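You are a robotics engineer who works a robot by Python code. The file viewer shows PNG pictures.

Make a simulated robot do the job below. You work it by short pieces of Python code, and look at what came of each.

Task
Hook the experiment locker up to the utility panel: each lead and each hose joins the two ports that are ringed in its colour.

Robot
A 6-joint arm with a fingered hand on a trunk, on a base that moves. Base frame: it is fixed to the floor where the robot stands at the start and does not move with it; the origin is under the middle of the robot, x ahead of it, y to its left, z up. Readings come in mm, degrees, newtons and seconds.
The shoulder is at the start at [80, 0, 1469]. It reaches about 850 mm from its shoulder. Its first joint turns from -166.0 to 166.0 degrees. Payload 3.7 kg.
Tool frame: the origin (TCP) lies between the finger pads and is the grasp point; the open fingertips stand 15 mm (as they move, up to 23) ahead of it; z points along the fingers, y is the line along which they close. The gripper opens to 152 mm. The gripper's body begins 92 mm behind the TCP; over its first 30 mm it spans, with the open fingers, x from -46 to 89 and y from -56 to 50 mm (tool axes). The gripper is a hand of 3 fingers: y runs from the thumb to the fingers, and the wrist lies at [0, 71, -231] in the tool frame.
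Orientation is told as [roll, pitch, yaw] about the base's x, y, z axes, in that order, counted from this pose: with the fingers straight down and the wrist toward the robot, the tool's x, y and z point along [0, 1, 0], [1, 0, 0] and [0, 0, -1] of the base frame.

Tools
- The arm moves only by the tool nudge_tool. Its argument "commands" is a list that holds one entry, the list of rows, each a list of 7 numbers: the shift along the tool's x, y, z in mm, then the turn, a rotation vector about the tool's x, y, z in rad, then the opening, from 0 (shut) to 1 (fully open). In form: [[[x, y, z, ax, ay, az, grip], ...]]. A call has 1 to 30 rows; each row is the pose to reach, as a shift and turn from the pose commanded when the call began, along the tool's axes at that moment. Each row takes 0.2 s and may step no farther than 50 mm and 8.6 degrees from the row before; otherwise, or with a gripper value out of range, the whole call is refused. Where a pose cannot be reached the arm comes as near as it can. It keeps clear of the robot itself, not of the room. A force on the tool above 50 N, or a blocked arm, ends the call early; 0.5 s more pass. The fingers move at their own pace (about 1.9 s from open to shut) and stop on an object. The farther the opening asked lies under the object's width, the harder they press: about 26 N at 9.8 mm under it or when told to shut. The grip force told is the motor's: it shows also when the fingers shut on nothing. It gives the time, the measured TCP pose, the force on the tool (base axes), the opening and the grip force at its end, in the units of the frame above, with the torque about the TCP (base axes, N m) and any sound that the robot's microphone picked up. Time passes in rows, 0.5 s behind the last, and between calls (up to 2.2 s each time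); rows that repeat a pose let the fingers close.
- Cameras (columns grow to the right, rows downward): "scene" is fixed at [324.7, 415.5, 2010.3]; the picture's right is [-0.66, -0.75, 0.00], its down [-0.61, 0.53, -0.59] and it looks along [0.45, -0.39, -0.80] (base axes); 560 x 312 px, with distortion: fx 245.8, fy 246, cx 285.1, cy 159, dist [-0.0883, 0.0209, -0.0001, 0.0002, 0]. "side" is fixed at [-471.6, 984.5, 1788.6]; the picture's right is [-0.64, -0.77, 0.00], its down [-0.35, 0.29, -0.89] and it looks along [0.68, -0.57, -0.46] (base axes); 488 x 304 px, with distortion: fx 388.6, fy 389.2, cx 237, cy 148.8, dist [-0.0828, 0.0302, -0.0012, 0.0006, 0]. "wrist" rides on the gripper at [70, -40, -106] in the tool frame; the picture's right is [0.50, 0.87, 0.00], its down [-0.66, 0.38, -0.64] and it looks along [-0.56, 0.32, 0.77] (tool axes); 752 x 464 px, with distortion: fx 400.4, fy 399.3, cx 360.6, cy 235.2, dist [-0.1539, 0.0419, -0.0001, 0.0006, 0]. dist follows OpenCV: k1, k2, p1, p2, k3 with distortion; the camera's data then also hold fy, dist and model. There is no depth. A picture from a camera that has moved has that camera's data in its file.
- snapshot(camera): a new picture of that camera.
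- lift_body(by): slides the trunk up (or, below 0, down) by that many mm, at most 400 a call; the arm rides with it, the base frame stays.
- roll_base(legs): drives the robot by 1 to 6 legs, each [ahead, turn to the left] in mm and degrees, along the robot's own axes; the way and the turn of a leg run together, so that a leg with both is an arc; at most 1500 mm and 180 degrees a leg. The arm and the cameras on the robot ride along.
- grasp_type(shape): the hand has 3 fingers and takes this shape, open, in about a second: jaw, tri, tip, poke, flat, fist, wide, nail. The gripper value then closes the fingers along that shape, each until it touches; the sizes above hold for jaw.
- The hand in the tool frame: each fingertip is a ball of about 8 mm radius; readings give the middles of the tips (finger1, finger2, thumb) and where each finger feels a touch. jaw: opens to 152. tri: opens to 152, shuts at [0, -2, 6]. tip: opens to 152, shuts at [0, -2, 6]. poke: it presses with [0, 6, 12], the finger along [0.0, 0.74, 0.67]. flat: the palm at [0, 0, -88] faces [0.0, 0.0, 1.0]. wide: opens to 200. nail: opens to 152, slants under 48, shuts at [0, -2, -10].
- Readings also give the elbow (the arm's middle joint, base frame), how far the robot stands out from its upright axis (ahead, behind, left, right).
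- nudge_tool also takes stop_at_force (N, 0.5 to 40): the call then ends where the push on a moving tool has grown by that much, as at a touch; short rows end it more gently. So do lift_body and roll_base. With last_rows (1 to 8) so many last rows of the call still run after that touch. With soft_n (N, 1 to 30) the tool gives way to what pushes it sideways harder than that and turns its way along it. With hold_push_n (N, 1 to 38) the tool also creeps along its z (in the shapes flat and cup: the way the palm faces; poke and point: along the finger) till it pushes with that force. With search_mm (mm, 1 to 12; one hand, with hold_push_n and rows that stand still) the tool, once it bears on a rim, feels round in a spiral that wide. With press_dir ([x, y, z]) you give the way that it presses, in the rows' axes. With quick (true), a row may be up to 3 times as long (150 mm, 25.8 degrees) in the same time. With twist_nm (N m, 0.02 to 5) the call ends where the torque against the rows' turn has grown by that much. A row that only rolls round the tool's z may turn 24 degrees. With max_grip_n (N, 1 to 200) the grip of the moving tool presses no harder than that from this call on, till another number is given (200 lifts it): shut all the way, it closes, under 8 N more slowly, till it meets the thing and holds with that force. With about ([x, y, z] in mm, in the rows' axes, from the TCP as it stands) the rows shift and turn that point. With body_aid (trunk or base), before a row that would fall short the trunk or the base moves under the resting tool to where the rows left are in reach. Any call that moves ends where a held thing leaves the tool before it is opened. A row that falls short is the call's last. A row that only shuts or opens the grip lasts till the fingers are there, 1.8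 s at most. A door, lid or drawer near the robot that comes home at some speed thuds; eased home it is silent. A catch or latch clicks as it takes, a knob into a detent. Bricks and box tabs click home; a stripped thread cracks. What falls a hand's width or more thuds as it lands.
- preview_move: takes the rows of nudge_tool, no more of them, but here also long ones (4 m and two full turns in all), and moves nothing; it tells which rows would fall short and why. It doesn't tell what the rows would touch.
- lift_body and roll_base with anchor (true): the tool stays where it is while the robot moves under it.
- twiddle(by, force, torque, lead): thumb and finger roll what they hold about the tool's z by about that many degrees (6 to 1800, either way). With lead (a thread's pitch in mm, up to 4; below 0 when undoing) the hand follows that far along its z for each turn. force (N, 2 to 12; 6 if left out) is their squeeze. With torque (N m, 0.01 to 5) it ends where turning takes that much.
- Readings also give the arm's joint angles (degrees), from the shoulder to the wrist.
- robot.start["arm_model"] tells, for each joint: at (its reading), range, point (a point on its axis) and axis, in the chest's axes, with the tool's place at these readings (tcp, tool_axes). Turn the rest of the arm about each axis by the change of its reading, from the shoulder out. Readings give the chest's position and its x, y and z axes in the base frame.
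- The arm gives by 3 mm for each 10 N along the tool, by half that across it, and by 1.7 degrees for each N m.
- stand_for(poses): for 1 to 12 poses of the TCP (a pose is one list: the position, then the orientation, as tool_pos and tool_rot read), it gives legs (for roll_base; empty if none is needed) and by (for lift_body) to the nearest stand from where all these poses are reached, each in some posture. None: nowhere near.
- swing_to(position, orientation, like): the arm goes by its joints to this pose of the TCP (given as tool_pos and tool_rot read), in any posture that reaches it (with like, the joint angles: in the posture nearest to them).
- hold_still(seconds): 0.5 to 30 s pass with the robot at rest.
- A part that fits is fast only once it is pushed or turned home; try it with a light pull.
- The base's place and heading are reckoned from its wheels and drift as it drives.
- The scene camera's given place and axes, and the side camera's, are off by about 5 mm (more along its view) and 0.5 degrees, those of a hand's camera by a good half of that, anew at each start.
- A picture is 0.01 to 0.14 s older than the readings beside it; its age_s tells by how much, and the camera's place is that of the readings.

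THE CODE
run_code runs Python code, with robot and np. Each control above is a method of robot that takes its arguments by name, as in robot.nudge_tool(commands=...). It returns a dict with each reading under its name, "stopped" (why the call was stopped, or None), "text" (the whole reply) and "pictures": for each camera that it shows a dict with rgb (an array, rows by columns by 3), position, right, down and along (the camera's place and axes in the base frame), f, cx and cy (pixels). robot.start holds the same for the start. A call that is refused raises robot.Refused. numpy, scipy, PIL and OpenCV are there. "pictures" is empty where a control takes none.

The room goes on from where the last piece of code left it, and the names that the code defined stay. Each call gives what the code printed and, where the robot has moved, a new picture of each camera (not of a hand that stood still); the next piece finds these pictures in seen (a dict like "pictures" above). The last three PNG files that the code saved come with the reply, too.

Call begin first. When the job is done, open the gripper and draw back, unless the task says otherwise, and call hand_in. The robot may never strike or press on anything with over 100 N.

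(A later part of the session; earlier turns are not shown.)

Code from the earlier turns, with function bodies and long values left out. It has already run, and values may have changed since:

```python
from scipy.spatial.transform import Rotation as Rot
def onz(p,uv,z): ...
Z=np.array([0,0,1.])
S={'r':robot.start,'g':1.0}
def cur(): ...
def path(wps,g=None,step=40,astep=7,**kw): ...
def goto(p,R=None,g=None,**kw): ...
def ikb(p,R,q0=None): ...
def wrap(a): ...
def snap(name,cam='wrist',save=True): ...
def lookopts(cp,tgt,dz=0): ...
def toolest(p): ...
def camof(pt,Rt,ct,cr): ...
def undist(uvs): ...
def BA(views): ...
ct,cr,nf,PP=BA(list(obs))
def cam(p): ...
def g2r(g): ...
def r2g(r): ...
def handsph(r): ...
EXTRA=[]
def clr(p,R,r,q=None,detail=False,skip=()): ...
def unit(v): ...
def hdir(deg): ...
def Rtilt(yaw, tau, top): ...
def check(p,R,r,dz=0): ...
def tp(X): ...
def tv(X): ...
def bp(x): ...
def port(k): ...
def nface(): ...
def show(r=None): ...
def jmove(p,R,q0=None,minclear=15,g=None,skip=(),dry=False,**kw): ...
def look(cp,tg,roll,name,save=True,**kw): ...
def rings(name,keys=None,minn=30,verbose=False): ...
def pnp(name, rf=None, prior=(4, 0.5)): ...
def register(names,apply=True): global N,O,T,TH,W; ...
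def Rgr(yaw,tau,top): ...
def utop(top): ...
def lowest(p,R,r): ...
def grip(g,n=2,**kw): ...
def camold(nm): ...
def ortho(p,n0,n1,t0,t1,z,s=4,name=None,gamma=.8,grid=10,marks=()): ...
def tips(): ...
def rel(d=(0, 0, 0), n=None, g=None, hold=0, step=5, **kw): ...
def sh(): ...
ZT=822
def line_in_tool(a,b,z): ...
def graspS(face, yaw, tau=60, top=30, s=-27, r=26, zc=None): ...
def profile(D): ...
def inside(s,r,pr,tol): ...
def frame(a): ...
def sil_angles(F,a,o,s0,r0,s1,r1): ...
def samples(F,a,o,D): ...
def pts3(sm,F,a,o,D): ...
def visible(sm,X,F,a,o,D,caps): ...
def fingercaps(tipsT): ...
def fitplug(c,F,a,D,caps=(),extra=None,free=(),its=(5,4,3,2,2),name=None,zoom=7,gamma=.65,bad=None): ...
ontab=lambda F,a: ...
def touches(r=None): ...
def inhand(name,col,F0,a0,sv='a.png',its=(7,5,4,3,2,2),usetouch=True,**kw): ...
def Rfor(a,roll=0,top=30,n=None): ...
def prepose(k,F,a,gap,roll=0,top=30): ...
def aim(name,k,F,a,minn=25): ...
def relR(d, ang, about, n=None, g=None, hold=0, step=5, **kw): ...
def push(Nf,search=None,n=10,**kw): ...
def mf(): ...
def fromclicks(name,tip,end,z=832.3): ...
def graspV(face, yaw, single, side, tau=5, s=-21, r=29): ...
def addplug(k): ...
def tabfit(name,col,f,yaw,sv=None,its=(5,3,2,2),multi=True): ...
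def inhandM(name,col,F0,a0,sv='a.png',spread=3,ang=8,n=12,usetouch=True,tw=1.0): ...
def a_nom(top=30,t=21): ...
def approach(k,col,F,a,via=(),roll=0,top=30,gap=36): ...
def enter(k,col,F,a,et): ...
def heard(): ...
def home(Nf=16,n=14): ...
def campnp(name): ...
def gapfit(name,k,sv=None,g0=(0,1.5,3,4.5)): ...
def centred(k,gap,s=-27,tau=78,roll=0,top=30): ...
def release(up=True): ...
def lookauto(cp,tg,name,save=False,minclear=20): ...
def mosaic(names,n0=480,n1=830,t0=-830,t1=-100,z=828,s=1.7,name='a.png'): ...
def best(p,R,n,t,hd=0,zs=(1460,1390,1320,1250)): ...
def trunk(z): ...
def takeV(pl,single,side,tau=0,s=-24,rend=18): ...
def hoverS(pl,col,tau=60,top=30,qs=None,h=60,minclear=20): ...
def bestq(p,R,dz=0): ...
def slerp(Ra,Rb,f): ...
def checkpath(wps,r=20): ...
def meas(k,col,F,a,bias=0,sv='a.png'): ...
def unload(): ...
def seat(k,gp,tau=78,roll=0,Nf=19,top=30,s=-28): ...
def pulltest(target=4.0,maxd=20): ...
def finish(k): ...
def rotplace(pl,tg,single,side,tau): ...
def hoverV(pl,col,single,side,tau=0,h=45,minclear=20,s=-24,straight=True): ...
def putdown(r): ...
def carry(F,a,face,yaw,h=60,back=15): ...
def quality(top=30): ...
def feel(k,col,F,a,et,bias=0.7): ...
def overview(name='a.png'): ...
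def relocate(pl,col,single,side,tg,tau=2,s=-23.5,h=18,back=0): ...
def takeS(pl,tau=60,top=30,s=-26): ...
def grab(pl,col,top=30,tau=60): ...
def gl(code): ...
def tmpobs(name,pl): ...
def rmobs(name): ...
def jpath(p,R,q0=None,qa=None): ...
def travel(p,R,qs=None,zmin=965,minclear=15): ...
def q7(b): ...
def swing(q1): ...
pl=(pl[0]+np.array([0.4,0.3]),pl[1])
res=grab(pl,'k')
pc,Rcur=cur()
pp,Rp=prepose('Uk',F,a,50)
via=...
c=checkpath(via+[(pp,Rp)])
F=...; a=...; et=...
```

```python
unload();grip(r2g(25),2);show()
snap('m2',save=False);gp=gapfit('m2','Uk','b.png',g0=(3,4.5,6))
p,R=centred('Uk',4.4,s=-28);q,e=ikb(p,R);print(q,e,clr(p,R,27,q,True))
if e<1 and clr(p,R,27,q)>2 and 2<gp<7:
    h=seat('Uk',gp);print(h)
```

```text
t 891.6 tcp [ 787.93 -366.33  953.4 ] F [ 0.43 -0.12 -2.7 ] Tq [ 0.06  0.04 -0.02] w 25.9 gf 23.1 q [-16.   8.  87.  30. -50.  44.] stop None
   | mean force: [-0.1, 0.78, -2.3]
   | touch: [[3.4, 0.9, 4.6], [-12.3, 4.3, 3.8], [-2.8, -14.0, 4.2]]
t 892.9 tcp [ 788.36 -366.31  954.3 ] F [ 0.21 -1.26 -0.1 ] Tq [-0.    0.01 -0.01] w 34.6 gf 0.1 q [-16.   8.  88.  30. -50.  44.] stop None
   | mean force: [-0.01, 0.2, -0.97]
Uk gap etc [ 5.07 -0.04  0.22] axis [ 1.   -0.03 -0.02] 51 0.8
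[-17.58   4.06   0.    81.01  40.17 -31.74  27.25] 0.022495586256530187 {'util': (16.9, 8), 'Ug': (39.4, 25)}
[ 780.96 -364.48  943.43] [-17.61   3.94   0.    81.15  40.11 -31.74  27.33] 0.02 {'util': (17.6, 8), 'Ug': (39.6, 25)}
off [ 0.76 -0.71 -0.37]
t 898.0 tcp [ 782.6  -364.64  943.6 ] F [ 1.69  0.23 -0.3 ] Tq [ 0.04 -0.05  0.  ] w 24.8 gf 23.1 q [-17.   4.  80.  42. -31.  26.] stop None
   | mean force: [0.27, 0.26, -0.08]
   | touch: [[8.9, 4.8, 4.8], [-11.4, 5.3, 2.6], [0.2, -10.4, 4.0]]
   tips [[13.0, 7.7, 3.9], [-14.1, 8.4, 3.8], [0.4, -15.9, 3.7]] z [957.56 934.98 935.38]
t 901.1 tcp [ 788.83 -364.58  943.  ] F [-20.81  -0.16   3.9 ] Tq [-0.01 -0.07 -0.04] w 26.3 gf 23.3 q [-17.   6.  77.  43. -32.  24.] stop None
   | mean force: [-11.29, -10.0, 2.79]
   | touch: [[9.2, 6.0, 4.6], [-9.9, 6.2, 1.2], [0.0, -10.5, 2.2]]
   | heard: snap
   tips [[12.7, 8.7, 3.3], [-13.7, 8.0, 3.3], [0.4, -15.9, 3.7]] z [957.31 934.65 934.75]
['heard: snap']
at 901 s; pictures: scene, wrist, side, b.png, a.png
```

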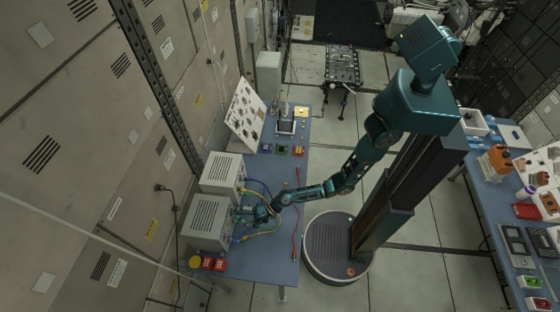

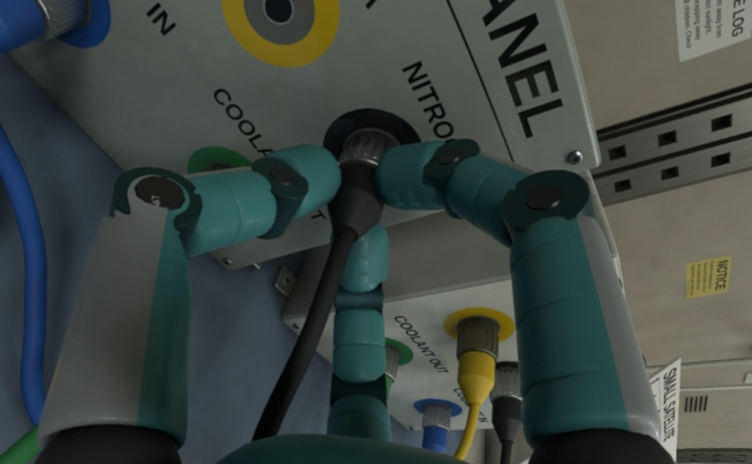

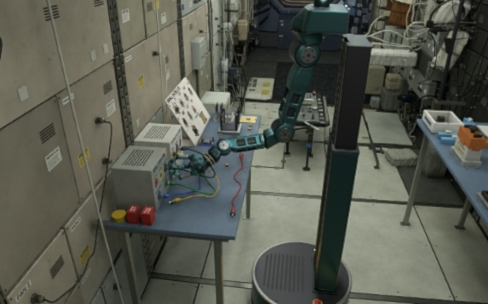

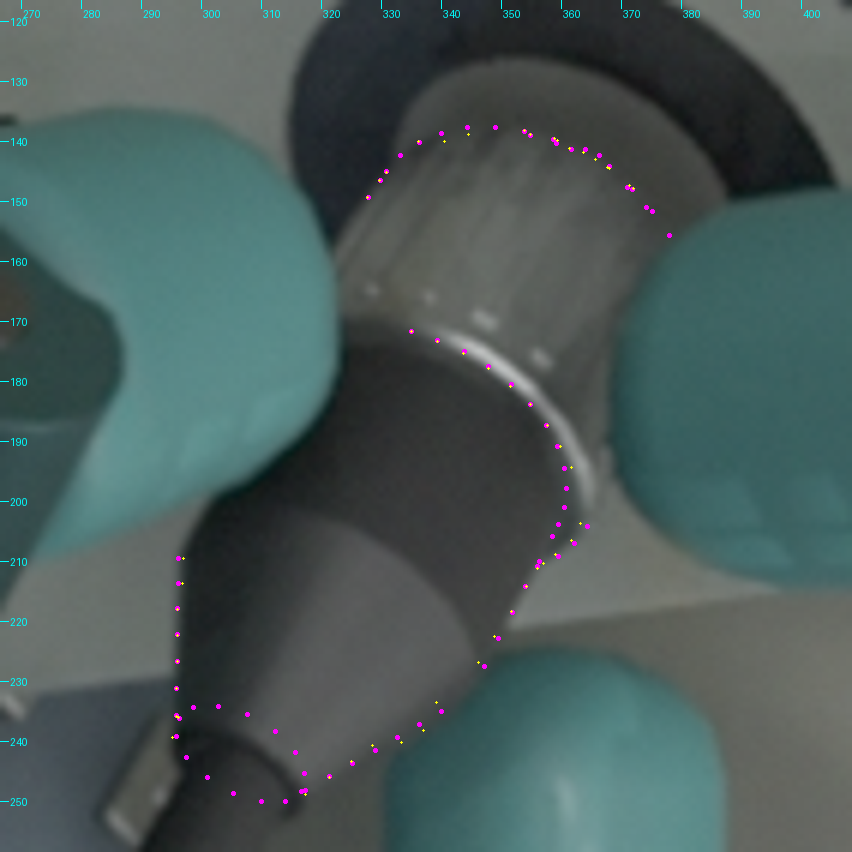

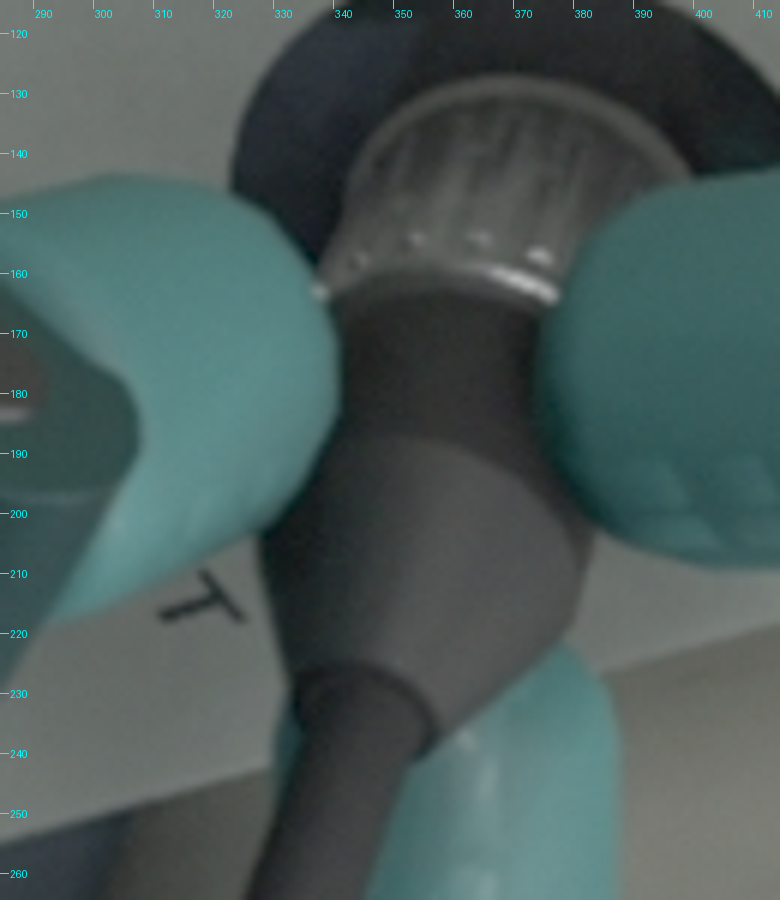

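```python
ok=finish('Uk');print(ok)
import shutil;shutil.copy('a.png','d.png')
if ok:
    p,R=cur();goto(bp([650,tp(p)[1],1020]),R,step=25);grip(1.0,2)
    lookauto((600,-440,1130),(640,-440,828),'o2')
    lookauto((620,-270,1120),(690,-270,828),'o1')
    mosaic(['o1','o2'],n0=460,name='a.png')
```

```text
[(3.0, -16.0, 788.8), (6.0, -10.4, 788.5), (9.0, -6.3, 788.3), (12.0, -0.7, 788.0), (13.9, 3.3, 787.7), (14.5, 3.4, 787.7), (15.1, 5.8, 787.5)]
holds True
t 909.6 tcp [ 787.89 -364.28  944.1 ] F [ 0.33 -0.83  0.3 ] Tq [0.02 0.02 0.04] w 45.7 gf 0.1 q [-17.   5.  79.  42. -32.  25.] stop None
   | mean force: [-0.34, -0.07, 0.26]
t 912.3 tcp [ 760.19 -365.39  964.6 ] F [ 0.09 -0.35  0.4 ] Tq [-0.06  0.   -0.02] w 45.5 gf 0.1 q [-19.   0.  89.  35. -35.  34.] stop None
Uk gap etc [-0.38 -0.03 -0.16] axis [ 1.   -0.    0.01] 90 0.94
t 915.5 tcp [ 720.49 -363.4  1018.5 ] F [ 0.04  0.5  -0.6 ] Tq [-0.01 -0.   -0.03] w 45.5 gf 0.0 q [-21.  -6. 108.  24. -44.  47.] stop None
True
t 921.7 tcp [ 626.64 -440.04  997.  ] F [ 0.11 -0.63  0.3 ] Tq [-0.01 -0.    0.  ] w 151.4 gf 0.1 q [  7. -17. 123.  62. -66.  74.] stop None
t 923.2 tcp [ 657.44 -264.26  989.6 ] F [ 0.04 -0.71  0.9 ] Tq [ 0.02 -0.01 -0.01] w 151.4 gf 0.1 q [-18.   0. 106.  61. -69.  65.] stop None
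at 923 s; pictures: scene, wrist, side, d.png, a.png
```

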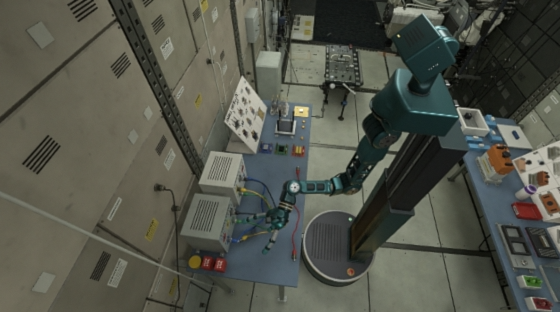

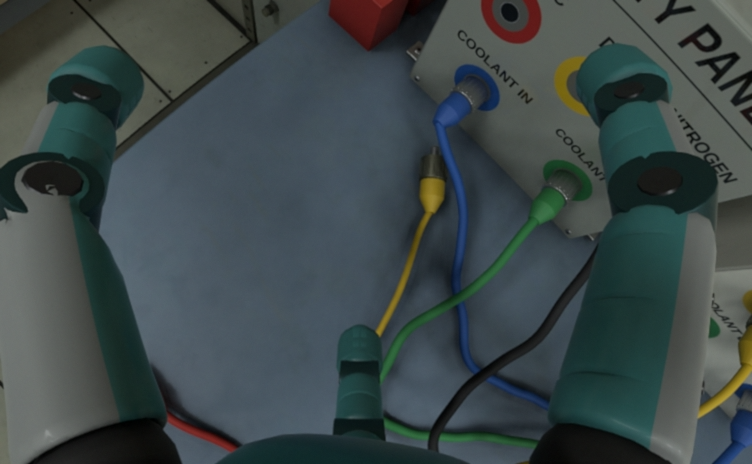

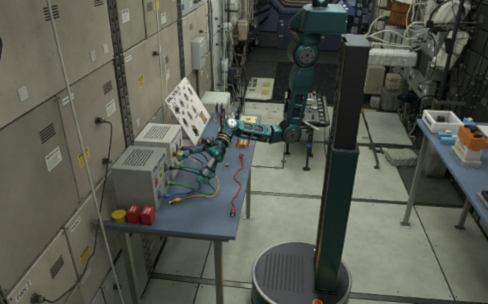

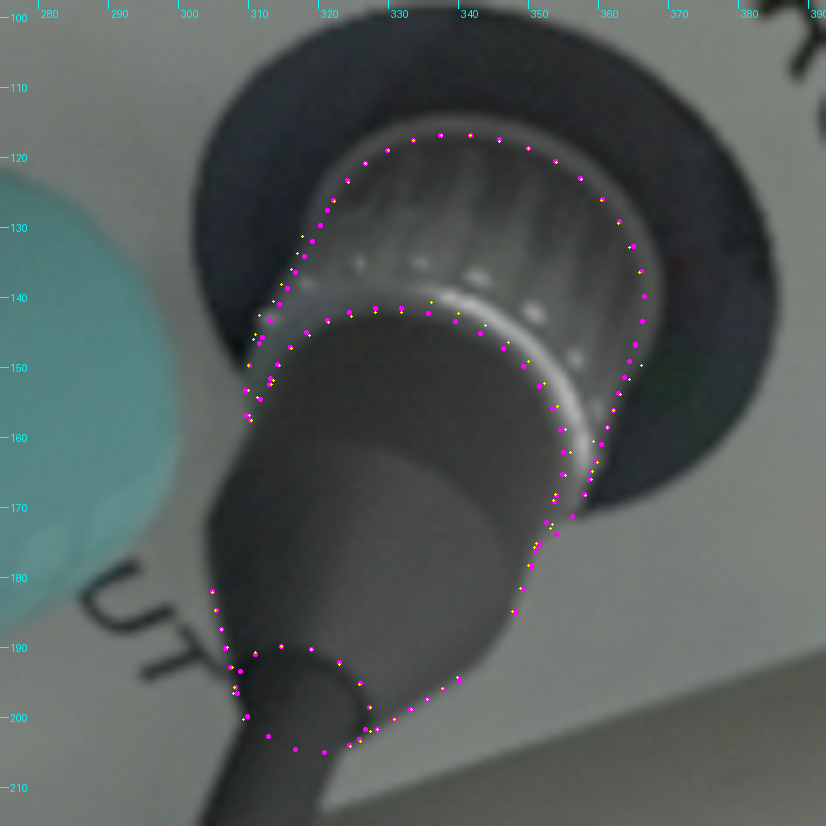

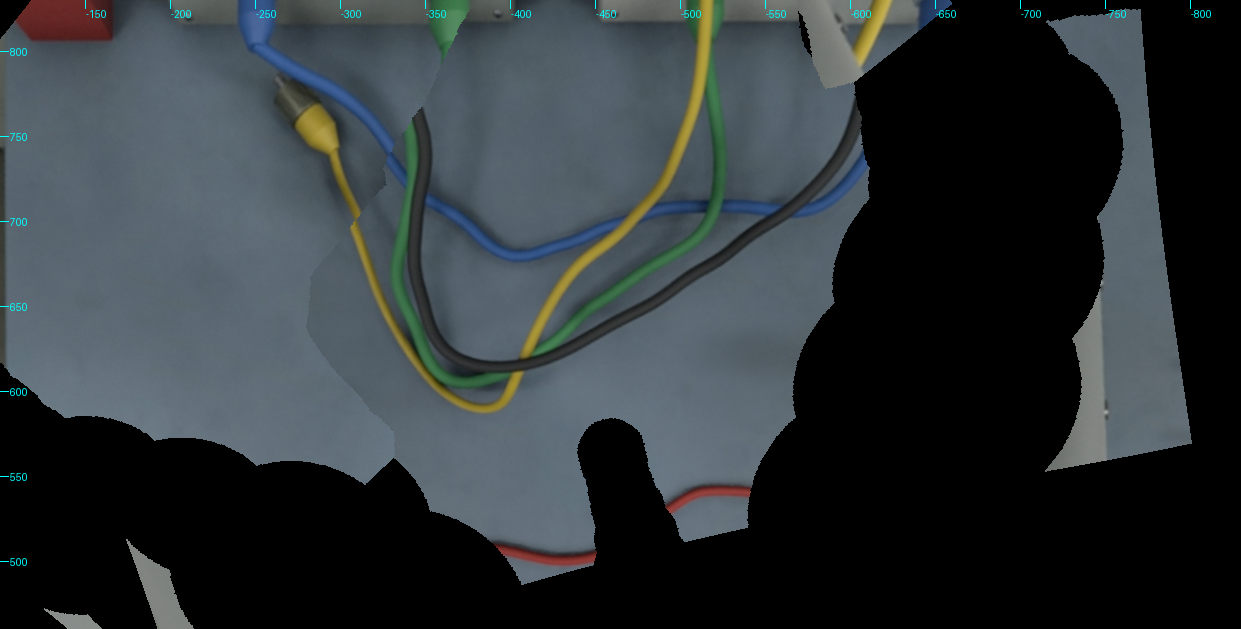

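```python
c1,c2=cam('o1'),cam('o2')
def tri(px1,poly2):
    # px1 in o1; poly2 = apparent ground (z 828) polyline as seen from o2
    P2=np.array(poly2,float);P2=np.vstack([np.linspace(P2[i],P2[i+1],20) for i in range(len(P2)-1)]);o2=tp(c2['position']);out=[]
    for u in px1:
        best=None
        for z in np.arange(825,950,1.0):
            X=tp(onz(c1,u,z));g=o2+(X-o2)*(828-o2[2])/(X[2]-o2[2]);d=np.linalg.norm(P2-g[:2],axis=1).min()
            if best is None or d<best[0]:best=(d,X)
        out.append(best[1]);print(np.round(best[1]),round(best[0],1))
    return out
print('black');BK=tri([(597,247),(567,293),(537,335),(502,361),(470,383),(445,415)],[(765,-346),(740,-349),(710,-345),(685,-343),(655,-347),(628,-358),(617,-375)])
print('green');GR=tri([(535,220),(505,257),(470,290),(430,313),(400,337)],[(790,-340),(755,-341),(725,-342),(690,-337),(665,-333),(635,-343),(612,-355)])
YL=tabfit('o1','y',*fromclicks('o1',(433,143),(430,211)),'b.png')
YC=[tp(onz(c1,u,825.5)) for u in [(429,214),(420,231),(412,256),(402,285),(390,312),(379,334)]];print(np.round(YC))
BL=[tp(onz(c1,u,z)) for u,z in [((447,150),858),((460,195),845),((463,230),835),((458,275),827),((462,320),826)]];print(np.round(BL))
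```

```text
black
[ 768. -378.  915.] 72.1
[ 729. -377.  920.] 20.8
[ 698. -378.  920.] 0.1
[ 674. -373.  916.] 0.8
[ 655. -371.  908.] 0.4
[ 633. -374.  903.] 0.5
green
[ 781. -353.  864.] 16.1
[ 743. -353.  865.] 0.5
[ 710. -352.  858.] 0.5
[ 680. -344.  848.] 0.3
[ 654. -341.  842.] 0.3
len 56.2075636516571
y [ 774.96 -269.49  832.19] 37.9 pitch 2.3 104 0.86
[[ 741. -297.  826.]
 [ 726. -301.  826.]
 [ 707. -310.  826.]
 [ 685. -320.  826.]
 [ 664. -327.  826.]
 [ 647. -332.  826.]]
[[ 773. -272.  858.]
 [ 762. -303.  845.]
 [ 748. -324.  835.]
 [ 722. -346.  827.]
 [ 699. -372.  826.]]
at 923 s; pictures: b.png
```

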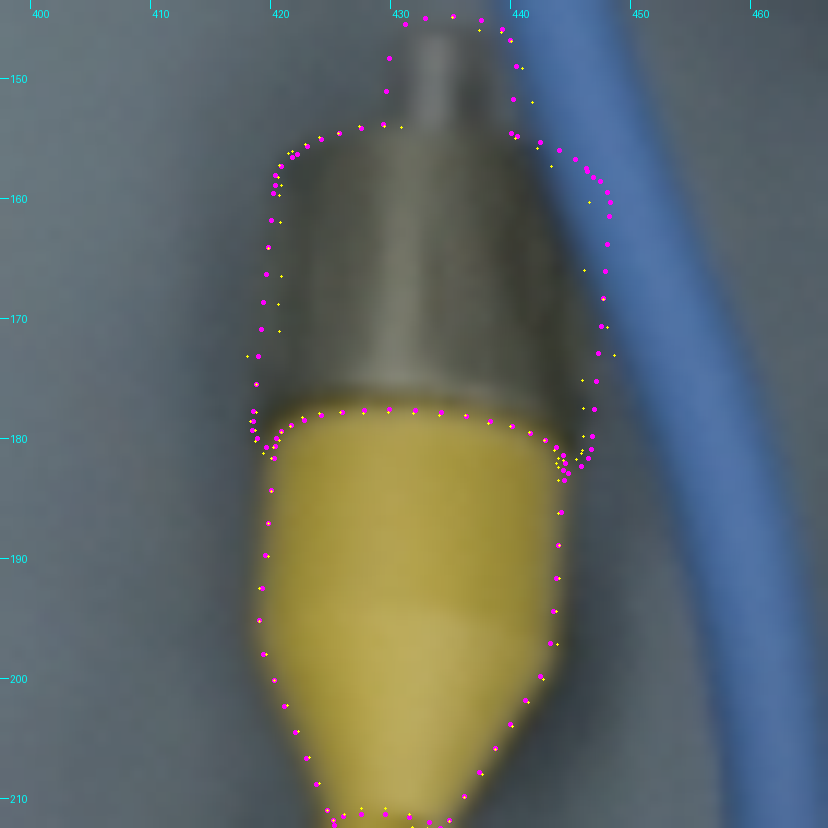

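```python
def addline(name,P,r=4.5):
    P=np.array(P,float)
    for i in range(len(P)-1):
        for x in np.linspace(P[i],P[i+1],max(2,int(np.linalg.norm(P[i+1]-P[i])/7)),endpoint=False): EXTRA.append((name,x,r))
for n_ in('cK','cG','cB'):rmobs(n_)
addline('cK',[(775,-364,942),(735,-372,930)]+BK[2:]+[(615,-400,895)])
addline('cG',[(775,-350,872)]+GR[1:]+[(620,-350,832)])
addline('cB',[(775,-254,870)]+BL)
def pinchV(c,yaw,single,side,r=21,tau=0,off=None):
    R=Rtilt(yaw+90*side,0,single);R=Rot.from_rotvec(hdir(yaw)*np.radians(tau)).as_matrix()@R
    off=r/4 if off is None else off
    p=bp([c[0],c[1],826])-R@(off*utop(single)+[0,0,6]);p=p+Z*(ZT-1-lowest(p,R,r));return p,R
for single in (30,150,270):
  for side in (1,-1):
    for cpt in [(712,-307),(700,-313)]:
        p,R=pinchV(cpt,24,single,side);print(single,side,cpt,bestq(p,R),bestq(p,R,-40),bestq(*pinchV((630,-245),24,single,side),-40),clr(p,R,21,detail=True))
```

```text
30 1 (712, -307) None None None {'table': (-1.0, 8), 'util': (26.4, 48), 'Ug': (18.9, 12), 'Uk': (29.1, 35), 'cK': (10.8, 37), 'cG': (-12.2, 23), 'cB': (-11.2, 15)}
30 1 (700, -313) None None None {'table': (-1.0, 8), 'util': (36.7, 48), 'Ug': (21.2, 12), 'Uk': (35.9, 35), 'cK': (8.6, 19), 'cG': (-6.6, 23), 'cB': (-3.9, 15)}
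30 -1 (712, -307) (36, [-22, 26, 57, 27, -51, 136]) (31, [-22, 25, 68, 24, -60, 141]) (15, [-35, 17, 81, 15, -61, 157]) {'table': (-1.0, 8), 'util': (-0.2, 44), 'Ub': (23.3, 21), 'Ug': (32.4, 3), 'Uk': (22.5, 43), 'cK': (20.6, 29), 'cG': (-6.9, 4), 'cB': (-1.9, 6)}
30 -1 (700, -313) (35, [-22, 23, 62, 26, -53, 137]) (30, [-22, 22, 72, 23, -62, 142]) (15, [-35, 17, 81, 15, -61, 157]) {'table': (-1.0, 8), 'util': (11.8, 44), 'Ub': (36.2, 21), 'Uk': (18.9, 43), 'cK': (18.0, 29), 'cG': (-11.7, 4), 'cB': (2.3, 6)}
150 1 (712, -307) (38, [-30, 27, 56, -28, -52, -134]) (33, [-30, 25, 68, -25, -61, -139]) (44, [-43, 19, 77, -31, -70, -128]) {'table': (-1.0, 8), 'Ug': (18.9, 21), 'Uk': (13.4, 43), 'cK': (-6.8, 43), 'cG': (-12.2, 5), 'cB': (-11.2, 24)}
150 1 (700, -313) (37, [-30, 24, 61, -27, -54, -135]) (32, [-30, 23, 72, -25, -62, -140]) (44, [-43, 19, 77, -31, -70, -128]) {'table': (-1.0, 8), 'Ug': (21.2, 21), 'Uk': (26.8, 43), 'cK': (-2.0, 43), 'cG': (-6.6, 5), 'cB': (-3.9, 24)}
150 -1 (712, -307) None None (11, [-32, 48, 24, 24, -104, 37]) {'table': (-1.0, 8), 'util': (7.6, 48), 'Ub': (23.3, 3), 'Ug': (32.4, 12), 'Uk': (39.4, 33), 'cK': (22.5, 9), 'cG': (-6.9, 13), 'cB': (-1.9, 15)}
150 -1 (700, -313) None None (11, [-32, 48, 24, 24, -104, 37]) {'table': (-1.0, 8), 'util': (16.3, 48), 'Ub': (36.2, 3), 'cK': (18.1, 9), 'cG': (-11.7, 13), 'cB': (2.3, 15)}
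270 1 (712, -307) None (29, [-17, 42, 37, 40, -86, 77]) (26, [-28, 27, 64, 40, -89, 93]) {'table': (-1.0, 8), 'util': (31.3, 44), 'Ug': (18.9, 3), 'Uk': (32.0, 29), 'cK': (11.1, 31), 'cG': (-12.2, 14), 'cB': (-11.2, 6)}
270 1 (700, -313) (17, [-17, 46, 19, 41, -76, 68]) (25, [-17, 38, 46, 40, -90, 79]) (26, [-28, 27, 64, 40, -89, 93]) {'table': (-1.0, 8), 'Ug': (21.2, 3), 'Uk': (36.5, 29), 'cK': (8.6, 10), 'cG': (-6.6, 14), 'cB': (-3.9, 6)}
270 -1 (712, -307) None (28, [-34, 43, 35, -39, -87, -75]) (15, [-46, 35, 50, -37, -100, -71]) {'table': (-1.0, 8), 'Ub': (23.3, 12), 'Ug': (32.4, 21), 'cK': (4.8, 43), 'cG': (-6.9, 22), 'cB': (-1.9, 24)}
270 -1 (700, -313) None (25, [-35, 38, 44, -39, -90, -78]) (15, [-46, 35, 50, -37, -100, -71]) {'table': (-1.0, 8), 'Ub': (36.2, 12), 'cK': (8.8, 43), 'cG': (-11.7, 22), 'cB': (2.3, 24)}
at 923 s; pictures: none, as the robot has not moved
```

```python
def fingerAt(c,dirn,single,r,tilt=2.0,dz=0.3):
    R=Rtilt(dirn,0,single);R=Rot.from_rotvec(np.cross(Z,hdir(dirn))*np.radians(tilt)).as_matrix()@R
    p=bp([c[0],c[1],830])-R@(r*utop(single)+[0,0,6]);p=p+Z*(ZT-1+dz-lowest(p,R,r));return p,R
for r_ in (60,75,84):
 for single,dirn in ((30,-66),(30,-90),(30,-50),(270,-66),(270,-90),(150,-66)):
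    p,R=fingerAt((706,-327),dirn,single,r_);p1,R1=fingerAt((640,-265),dirn,single,r_)
    print(r_,single,dirn,bestq(p,R),bestq(p1,R1),clr(p,R,r_,detail=True),clr(p1,R1,r_,detail=True).get('RL'))
print(tp(p+R@(r_*utop(single)+[0,0,6])))
```

```text
60 30 -66 (30, [-26, 23, 62, 25, -52, 142]) (14, [-38, 18, 70, 16, -50, 158]) {'table': (-0.7, 8), 'util': (26.2, 44), 'cG': (3.6, 5), 'cB': (10.6, 7)} (33.2, 15)
60 30 -90 None (6, [-41, 22, 65, -7, -46, -166]) {'table': (-0.7, 8), 'util': (14.9, 44), 'Ub': (9.2, 22), 'Uk': (22.6, 44), 'cK': (26.9, 43), 'cG': (2.5, 5), 'cB': (6.6, 22)} None
60 30 -50 (49, [-24, 23, 63, 35, -61, 123]) (35, [-36, 17, 72, 28, -58, 137]) {'table': (-0.7, 8), 'cG': (4.9, 5), 'cB': (10.4, 7)} (15.6, 15)
60 270 -66 None (22, [-48, 44, 24, -34, -86, -58]) {'table': (-0.7, 26), 'cK': (24.8, 43), 'cG': (3.6, 23), 'cB': (10.6, 25)} (33.2, 6)
60 270 -90 None None {'table': (-0.7, 26), 'Ub': (9.2, 13), 'cG': (2.5, 23), 'cB': (6.6, 13)} None
60 150 -66 None None {'table': (-0.7, 17), 'util': (27.2, 48), 'cG': (3.6, 14), 'cB': (10.6, 16)} (33.2, 24)
75 30 -66 (28, [-28, 23, 62, 24, -51, 144]) (11, [-40, 19, 69, 14, -49, 161]) {'table': (-0.7, 8), 'util': (32.3, 44), 'cG': (8.3, 5), 'cB': (12.4, 7)} (26.5, 16)
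75 30 -90 None (8, [-42, 24, 62, -9, -45, -164]) {'table': (-0.7, 8), 'util': (14.9, 44), 'Ub': (21.7, 22), 'Uk': (36.7, 44), 'cG': (8.3, 5), 'cB': (12.4, 8)} None
75 30 -50 (47, [-26, 22, 65, 34, -61, 125]) (32, [-38, 17, 73, 27, -57, 140]) {'table': (-0.7, 8), 'cG': (8.3, 5), 'cB': (12.4, 7)} (-3.8, 17)
75 270 -66 None None {'table': (-0.7, 26), 'cK': (36.1, 43), 'cG': (8.3, 23), 'cB': (12.4, 25)} (26.5, 7)
75 270 -90 None None {'table': (-0.7, 26), 'util': (35.7, 15), 'Ub': (21.7, 13), 'cG': (8.3, 23), 'cB': (12.4, 26)} None
75 150 -66 None None {'table': (-0.7, 17), 'util': (32.6, 48), 'cG': (8.3, 14), 'cB': (12.4, 16)} (26.5, 25)
84 30 -66 (26, [-29, 23, 62, 23, -50, 146]) (10, [-41, 19, 69, 13, -49, 162]) {'table': (-0.7, 8), 'util': (35.9, 44), 'cG': (10.1, 6), 'cB': (12.4, 8)} (25.2, 17)
84 30 -90 None (10, [-43, 25, 59, -10, -44, -162]) {'table': (-0.7, 8), 'util': (14.9, 44), 'locks': (28.6, 24), 'Ub': (31.0, 21), 'cG': (9.9, 6), 'cB': (12.4, 8)} None
84 30 -50 (45, [-27, 21, 66, 33, -60, 127]) (31, [-39, 17, 73, 26, -56, 141]) {'table': (-0.7, 8), 'cG': (10.2, 6), 'cB': (12.4, 8)} (-9.4, 17)
84 270 -66 None None {'table': (-0.7, 26), 'cG': (10.1, 24), 'cB': (12.4, 26)} (25.2, 8)
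84 270 -90 None None {'table': (-0.7, 26), 'util': (29.8, 15), 'locks': (28.6, 15), 'Ub': (31.0, 12), 'cG': (9.9, 24), 'cB': (12.4, 26)} None
84 150 -66 None None {'table': (-0.7, 17), 'util': (35.9, 48), 'cG': (10.1, 15), 'cB': (12.4, 17)} (25.2, 26)
[ 706.  -327.   829.3]
at 923 s; pictures: none, as the robot has not moved
```

```python
grip(r2g(75),2)
p,R=fingerAt((706,-327),-62,30,75)
ph=p+bp([-25,15,150])-bp([0,0,0]);b=bestq(ph,R);print(b)
travel(ph,R,q7(b),zmin=935,minclear=10);show()
assert checkpath([(p+90*Z,R),(p+25*Z,R)],75)>3
r=path([(p+90*Z,R),(p+25*Z,R)],step=10,stop_at_force=3);sh()
snap('n2',save=False);ortho('n2',620,800,-390,-210,826,5,'a.png');print(tips())
```

```text
(15, [-31, 23, 97, 19, -83, 157])
lowest over cables 909
Traceback (most recent call last):
  File "code162", line 4, in <module>
    travel(ph,R,q7(b),zmin=935,minclear=10);show()
    ~~~~~~^^^^^^^^^^^^^^^^^^^^^^^^^^^^^^^^^
  File "code143", line 10, in travel
    print('lowest over cables',round(lo));assert lo>zmin
                                                 ^^^^^^^
AssertionError
at 924 s; pictures: scene, wrist, side
```

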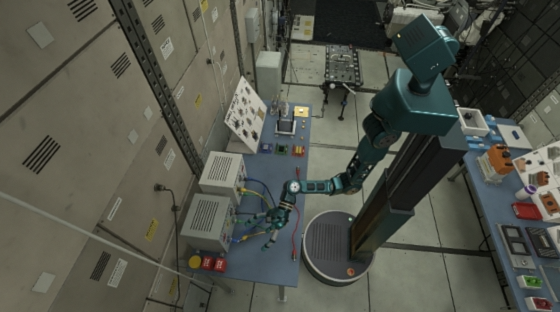

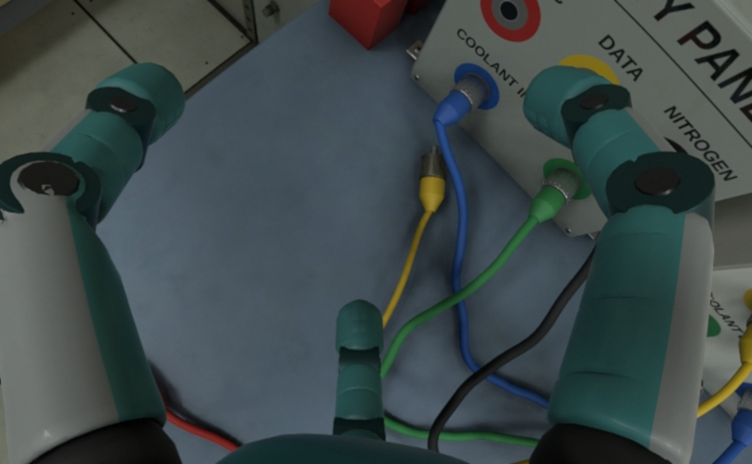

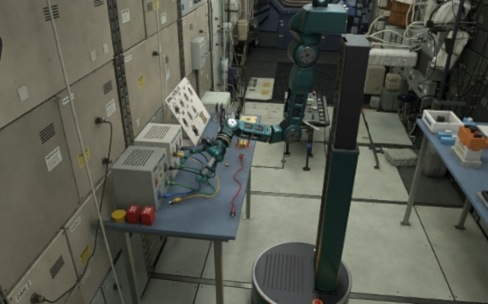

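```python
print(jmove(ph,R,q7(b),dry=True),np.round(tips()))
travel(ph,R,q7(b),zmin=900,minclear=20);show()
assert checkpath([(p+90*Z,R),(p+25*Z,R)],75)>3
r=path([(p+90*Z,R),(p+25*Z,R)],step=10,stop_at_force=3);sh()
snap('n2',save=False);ortho('n2',620,800,-390,-210,826,5,'a.png');print(tips())
```

```text
(np.float64(56.9), array([-30.87,  22.54,   0.  ,  96.88,  19.27, -82.81, 156.66])) [[ 714. -284. 1019.]
 [ 638. -297.  935.]
 [ 634. -199. 1000.]]
lowest over cables 909
t 928.6 tcp [ 645.24 -247.16  988.2 ] F [ 0.24 -0.48 -0.3 ] Tq [ 0.02 -0.02 -0.01] w 132.1 gf 0.0 q [-31.  22.  97.  19. -82. 157.] stop None
path clear 9.7 (array([ 670.91, -261.  ,  862.91]), {'table': (24.3, 8), 'util': (36.3, 44), 'cG': (9.7, 7), 'cB': (23.8, 8)}) margin 17 max step 3 end [-27.  22.  70.  25. -59. 142.]
t 934.4 tcp [ 671.77 -260.71  864.  ] F [-0.53 -0.74  1.  ] Tq [0.01 0.01 0.01] w 132.1 gf 0.0 q [-27.  22.  69.  25. -58. 142.] stop None
   tips [[65.7, 37.1, 5.7], [-65.1, 37.8, 6.0], [-0.4, -75.5, 6.3]] z [855.59 859.39 859.03]
[[ 707.67 -326.78  855.59]
 [ 596.44 -258.07  859.39]
 [ 711.36 -196.31  859.03]]
at 934 s; pictures: scene, wrist, side, a.png
```

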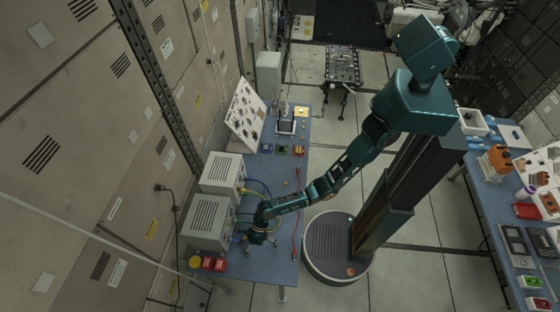

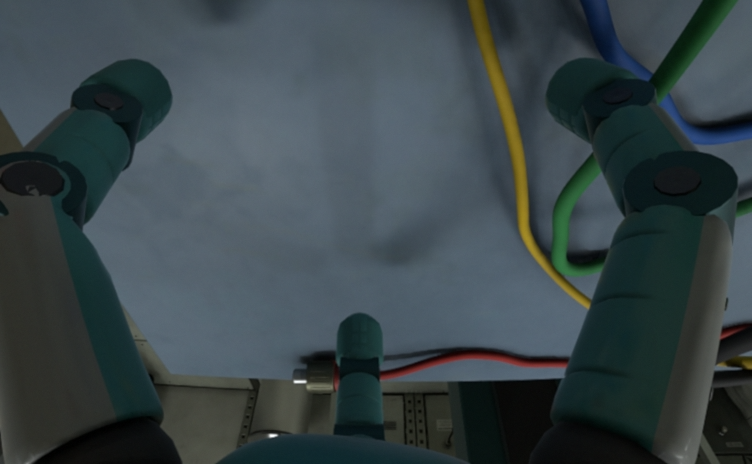

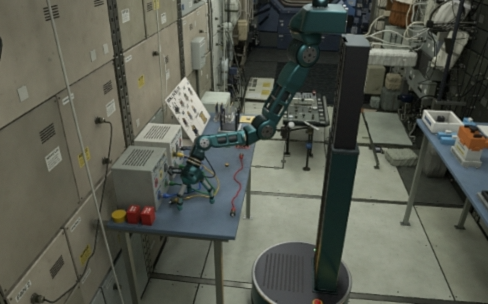

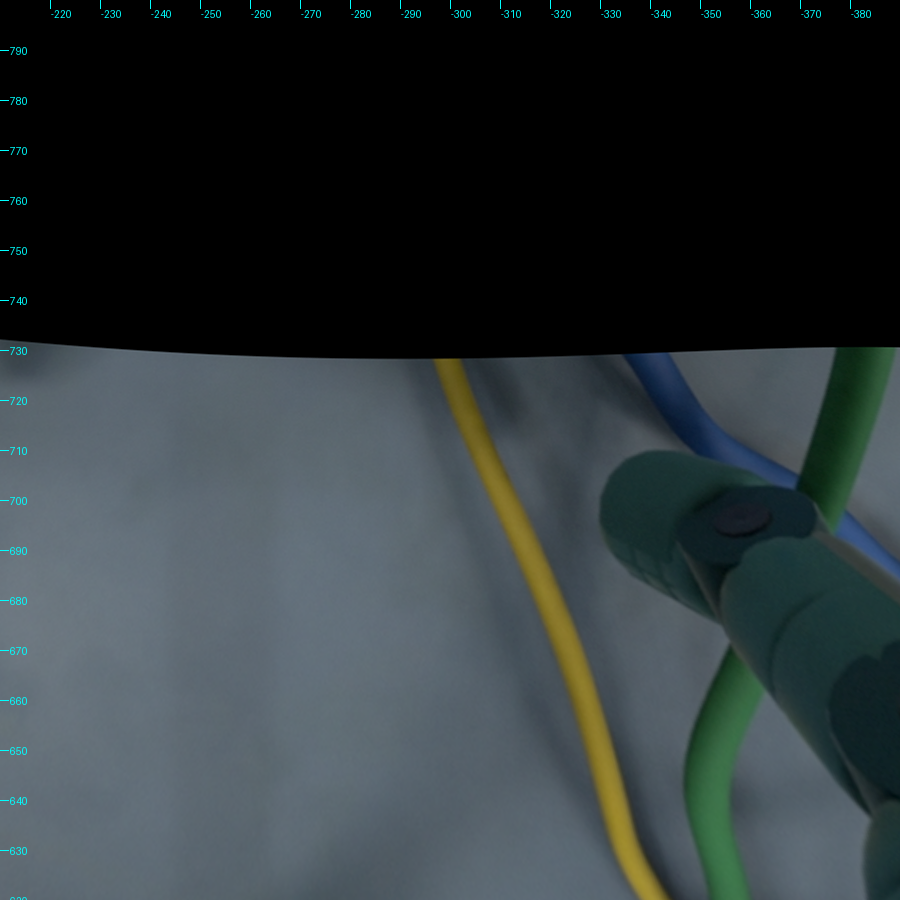

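```python
r=rel((0,0,834-tips()[0,2]),step=4,stop_at_force=4);show()
r=rel((0,0,830.2-tips()[0,2]),step=1.5,hold=2,stop_at_force=4);sh()
if tips()[0,2]<832:
    pc,Rcur=cur();t0=tips()[0]
    wps=[(pc+bp([x-t0[0],y-t0[1],0.4])-bp([0,0,0]),Rcur) for x,y in [(698,-306),(684,-290),(664,-276),(642,-266)]]
    assert checkpath(wps,75)>-3
    r=path(wps,step=5,stop_at_force=6);sh();print(tips())
```

```text
t 936.0 tcp [ 673.54 -260.83  841.7 ] F [ 0.36 -0.05  0.3 ] Tq [ 0.   -0.03  0.03] w 132.1 gf 0.1 q [-27.  23.  63.  27. -53. 139.] stop None
t 937.2 tcp [ 672.33 -260.68  837.9 ] F [ 0.33  0.51 -0.7 ] Tq [0.01 0.01 0.02] w 132.1 gf 0.1 q [-27.  23.  62.  27. -52. 139.] stop None
   | mean force: [-0.1, 0.04, -0.12]
   tips [[65.7, 37.1, 5.7], [-65.1, 37.8, 6.0], [-0.4, -75.5, 6.3]] z [829.49 833.29 832.93]
path clear -0.6 (array([ 667.27, -250.27,  838.1 ]), {'table': (-0.6, 8), 'util': (39.8, 44), 'cG': (17.1, 6), 'cB': (22.0, 7)}) margin 17 max step 2 end [-39.  18.  70.  18. -51. 155.]
t 941.6 tcp [ 605.14 -200.65  840.1 ] F [ 0.01 -0.14 -0.3 ] Tq [-0.01  0.01  0.02] w 132.1 gf 0.0 q [-39.  18.  70.  18. -51. 154.] stop None
   tips [[65.7, 37.1, 5.7], [-65.1, 37.8, 6.0], [-0.4, -75.5, 6.3]] z [831.69 835.49 835.13]
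[[ 641.04 -266.73  831.69]
 [ 529.81 -198.02  835.49]
 [ 644.74 -136.25  835.13]]
at 942 s; pictures: scene, wrist, side
```

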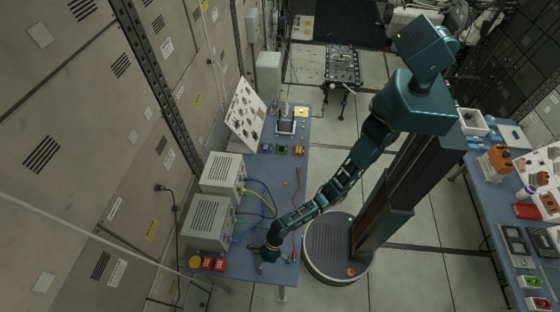

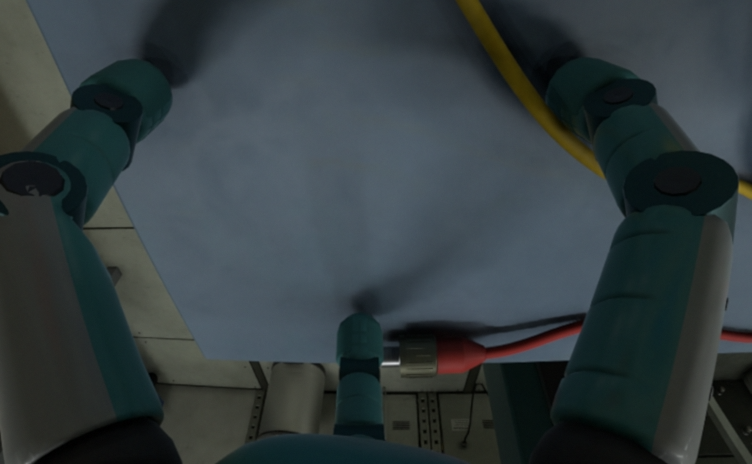

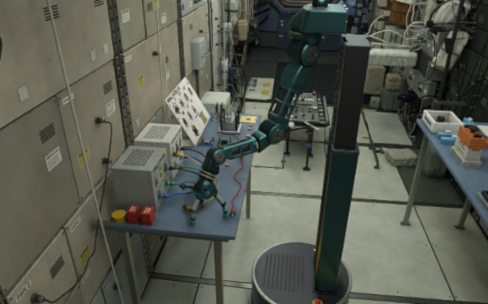

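```python
rel((4,-5,1),step=3);rel((4,-5,50),step=10,stop_at_force=3);rel((0,0,80),step=20);show()
lookauto((610,-240,1110),(670,-240,828),'o1')
ortho('o1',560,820,-420,-110,830,3.5,'a.png')
```

```text
t 946.4 tcp [ 613.12 -210.48  968.5 ] F [ 0.75 -0.67  0.3 ] Tq [-0.01  0.02 -0.01] w 132.1 gf 0.1 q [-38.  20.  96.  15. -77. 161.] stop None
t 948.9 tcp [ 647.04 -238.71  979.9 ] F [-0.02  0.28 -0.8 ] Tq [-0.06 -0.   -0.02] w 132.1 gf 0.0 q [-41.  -5. 106.  19. -27. 114.] stop None
at 949 s; pictures: scene, wrist, side, a.png
```

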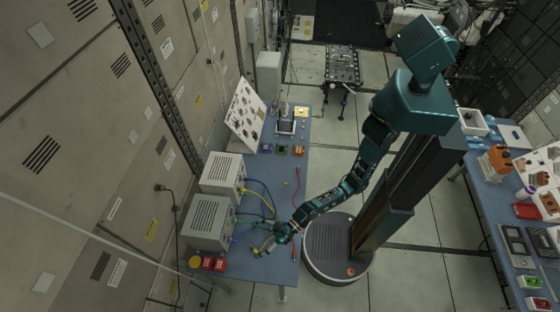

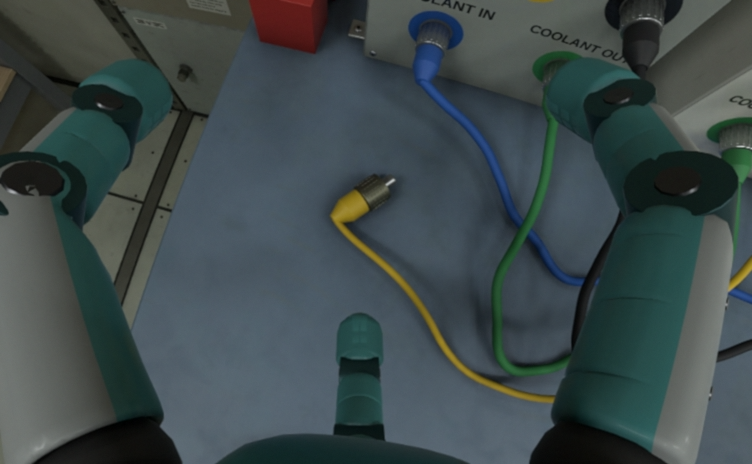

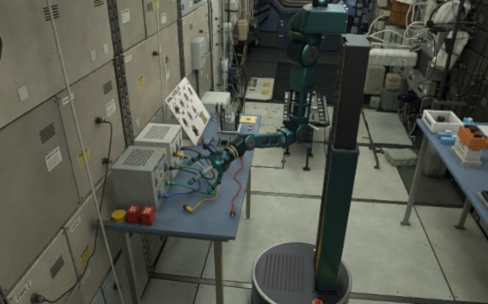

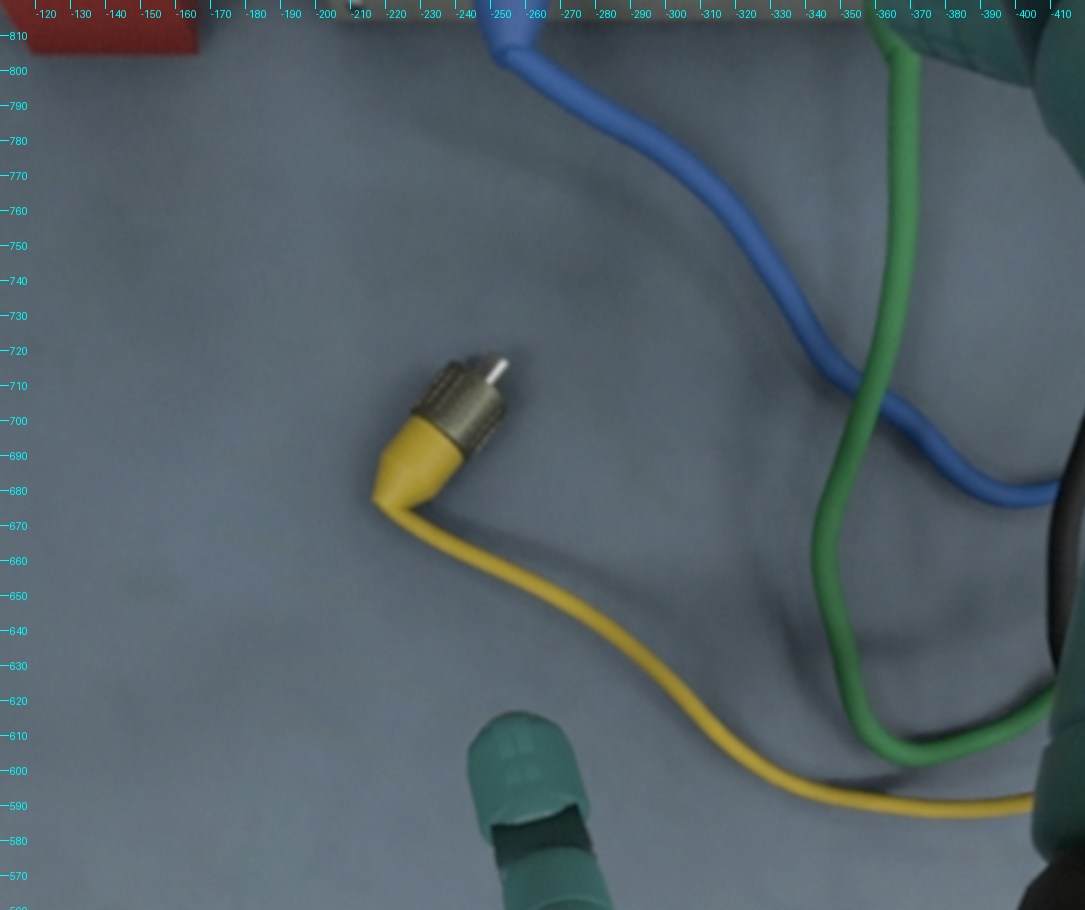

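```python
YL=tabfit('o1','y',*fromclicks('o1',(395,178),(334,216)),'b.png');print(YL, S['r']['chest position'])
for dz in (-40,-80):
  for single,side in ((30,-1),(150,-1),(270,-1),(30,1),(150,1),(270,1)):
    A,_=rotplace(YL,YL,single,side,2);o=[bestq(*A,dz)]
    for tg in [((700,-215),0),((685,-205),25),((675,-200),45)]:
        _,B=rotplace(YL,tg,single,side,2);o.append(bestq(*B,dz))
    print(dz,single,side,*o,clr(*A,28,detail=True))
for tg in [((700,-215),0),((685,-205),25),((675,-200),45),((675,-200),60)]:
    p,R=graspS(*tg,tau=60,top=30,r=27);print(tg,bestq(p,R),bestq(p,R,-40),clr(p,R,27,detail=True))
```

```text
len 53.08092135334002
y [ 708.73 -246.85  832.07] -38.8 pitch 1.1 111 0.89
(array([ 708.73, -246.85]), np.float64(-38.794889197838245)) [478.9, -263.1, 1426.1]
-40 30 -1 (49, [-40, 30, 58, -32, -62, -123]) (0, [-37, 26, 66, -4, -51, -172]) (18, [-34, 25, 68, 19, -56, 154]) (42, [-32, 27, 64, 32, -64, 130]) {'table': (-1.0, 8), 'Ub': (19.3, 21), 'cK': (38.7, 44), 'cB': (16.2, 21)}
-40 150 -1 (34, [-26, 42, 36, 42, -77, 84]) None None None {'table': (-1.0, 17), 'Ub': (19.3, 3), 'cB': (16.2, 3)}
-40 270 -1 None None None (31, [-45, 39, 43, -38, -84, -85]) {'table': (-1.0, 26), 'Ub': (19.3, 12), 'cB': (16.2, 12)}
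-40 30 1 None None None None {'table': (-1.0, 17), 'util': (28.7, 48)}
-40 150 1 None (41, [-43, 35, 50, -38, -74, -100]) (45, [-42, 28, 63, -29, -64, -127]) (21, [-40, 25, 69, -16, -57, -151]) {'table': (-1.0, 8)}
-40 270 1 (19, [-31, 25, 68, 18, -54, 153]) (46, [-28, 33, 54, 39, -69, 109]) (34, [-28, 40, 41, 43, -81, 85]) None {'table': (-1.0, 8), 'util': (23.8, 44)}
-80 30 -1 (44, [-40, 30, 68, -30, -70, -128]) None (15, [-34, 25, 76, 17, -64, 157]) (38, [-32, 27, 73, 30, -72, 134]) {'table': (-1.0, 8), 'Ub': (19.3, 21), 'cK': (38.7, 44), 'cB': (16.2, 21)}
-80 150 -1 (29, [-26, 39, 51, 41, -86, 92]) None None None {'table': (-1.0, 17), 'Ub': (19.3, 3), 'cB': (16.2, 3)}
-80 270 -1 None None (18, [-45, 45, 40, -36, -97, -72]) (23, [-45, 37, 56, -38, -92, -92]) {'table': (-1.0, 26), 'Ub': (19.3, 12), 'cB': (16.2, 12)}
-80 30 1 None None None None {'table': (-1.0, 17), 'util': (28.7, 48)}
-80 150 1 (18, [-41, 45, 40, -37, -97, -71]) (33, [-43, 34, 61, -37, -82, -106]) (41, [-42, 28, 73, -27, -72, -131]) (18, [-40, 25, 77, -15, -66, -154]) {'table': (-1.0, 8)}
-80 270 1 (16, [-31, 25, 77, 16, -62, 156]) (38, [-28, 32, 65, 38, -77, 115]) (25, [-28, 37, 54, 42, -90, 93]) (17, [-29, 44, 41, 40, -98, 74]) {'table': (-1.0, 8), 'util': (23.8, 44)}
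((700, -215), 0) (64, [-47, 9, 66, 3, -27, 85]) (69, [-47, 7, 78, 3, -37, 86]) {'table': (-0.4, 15)}
((685, -205), 25) (70, [-33, 5, 72, 43, -45, 26]) (63, [-33, 3, 83, 38, -52, 35]) {'table': (-0.4, 15), 'RL': (39.4, 38)}
((675, -200), 45) (49, [-23, 10, 66, 51, -66, 1]) (42, [-23, 7, 78, 48, -73, 9]) {'table': (-0.4, 15), 'cK': (38.9, 46), 'cG': (37.7, 11)}
((675, -200), 60) (36, [-17, 19, 52, 50, -79, -16]) (29, [-17, 16, 66, 49, -86, -8]) {'table': (-0.4, 15), 'cK': (5.0, 46), 'cG': (24.3, 35)}
at 949 s; pictures: b.png
```

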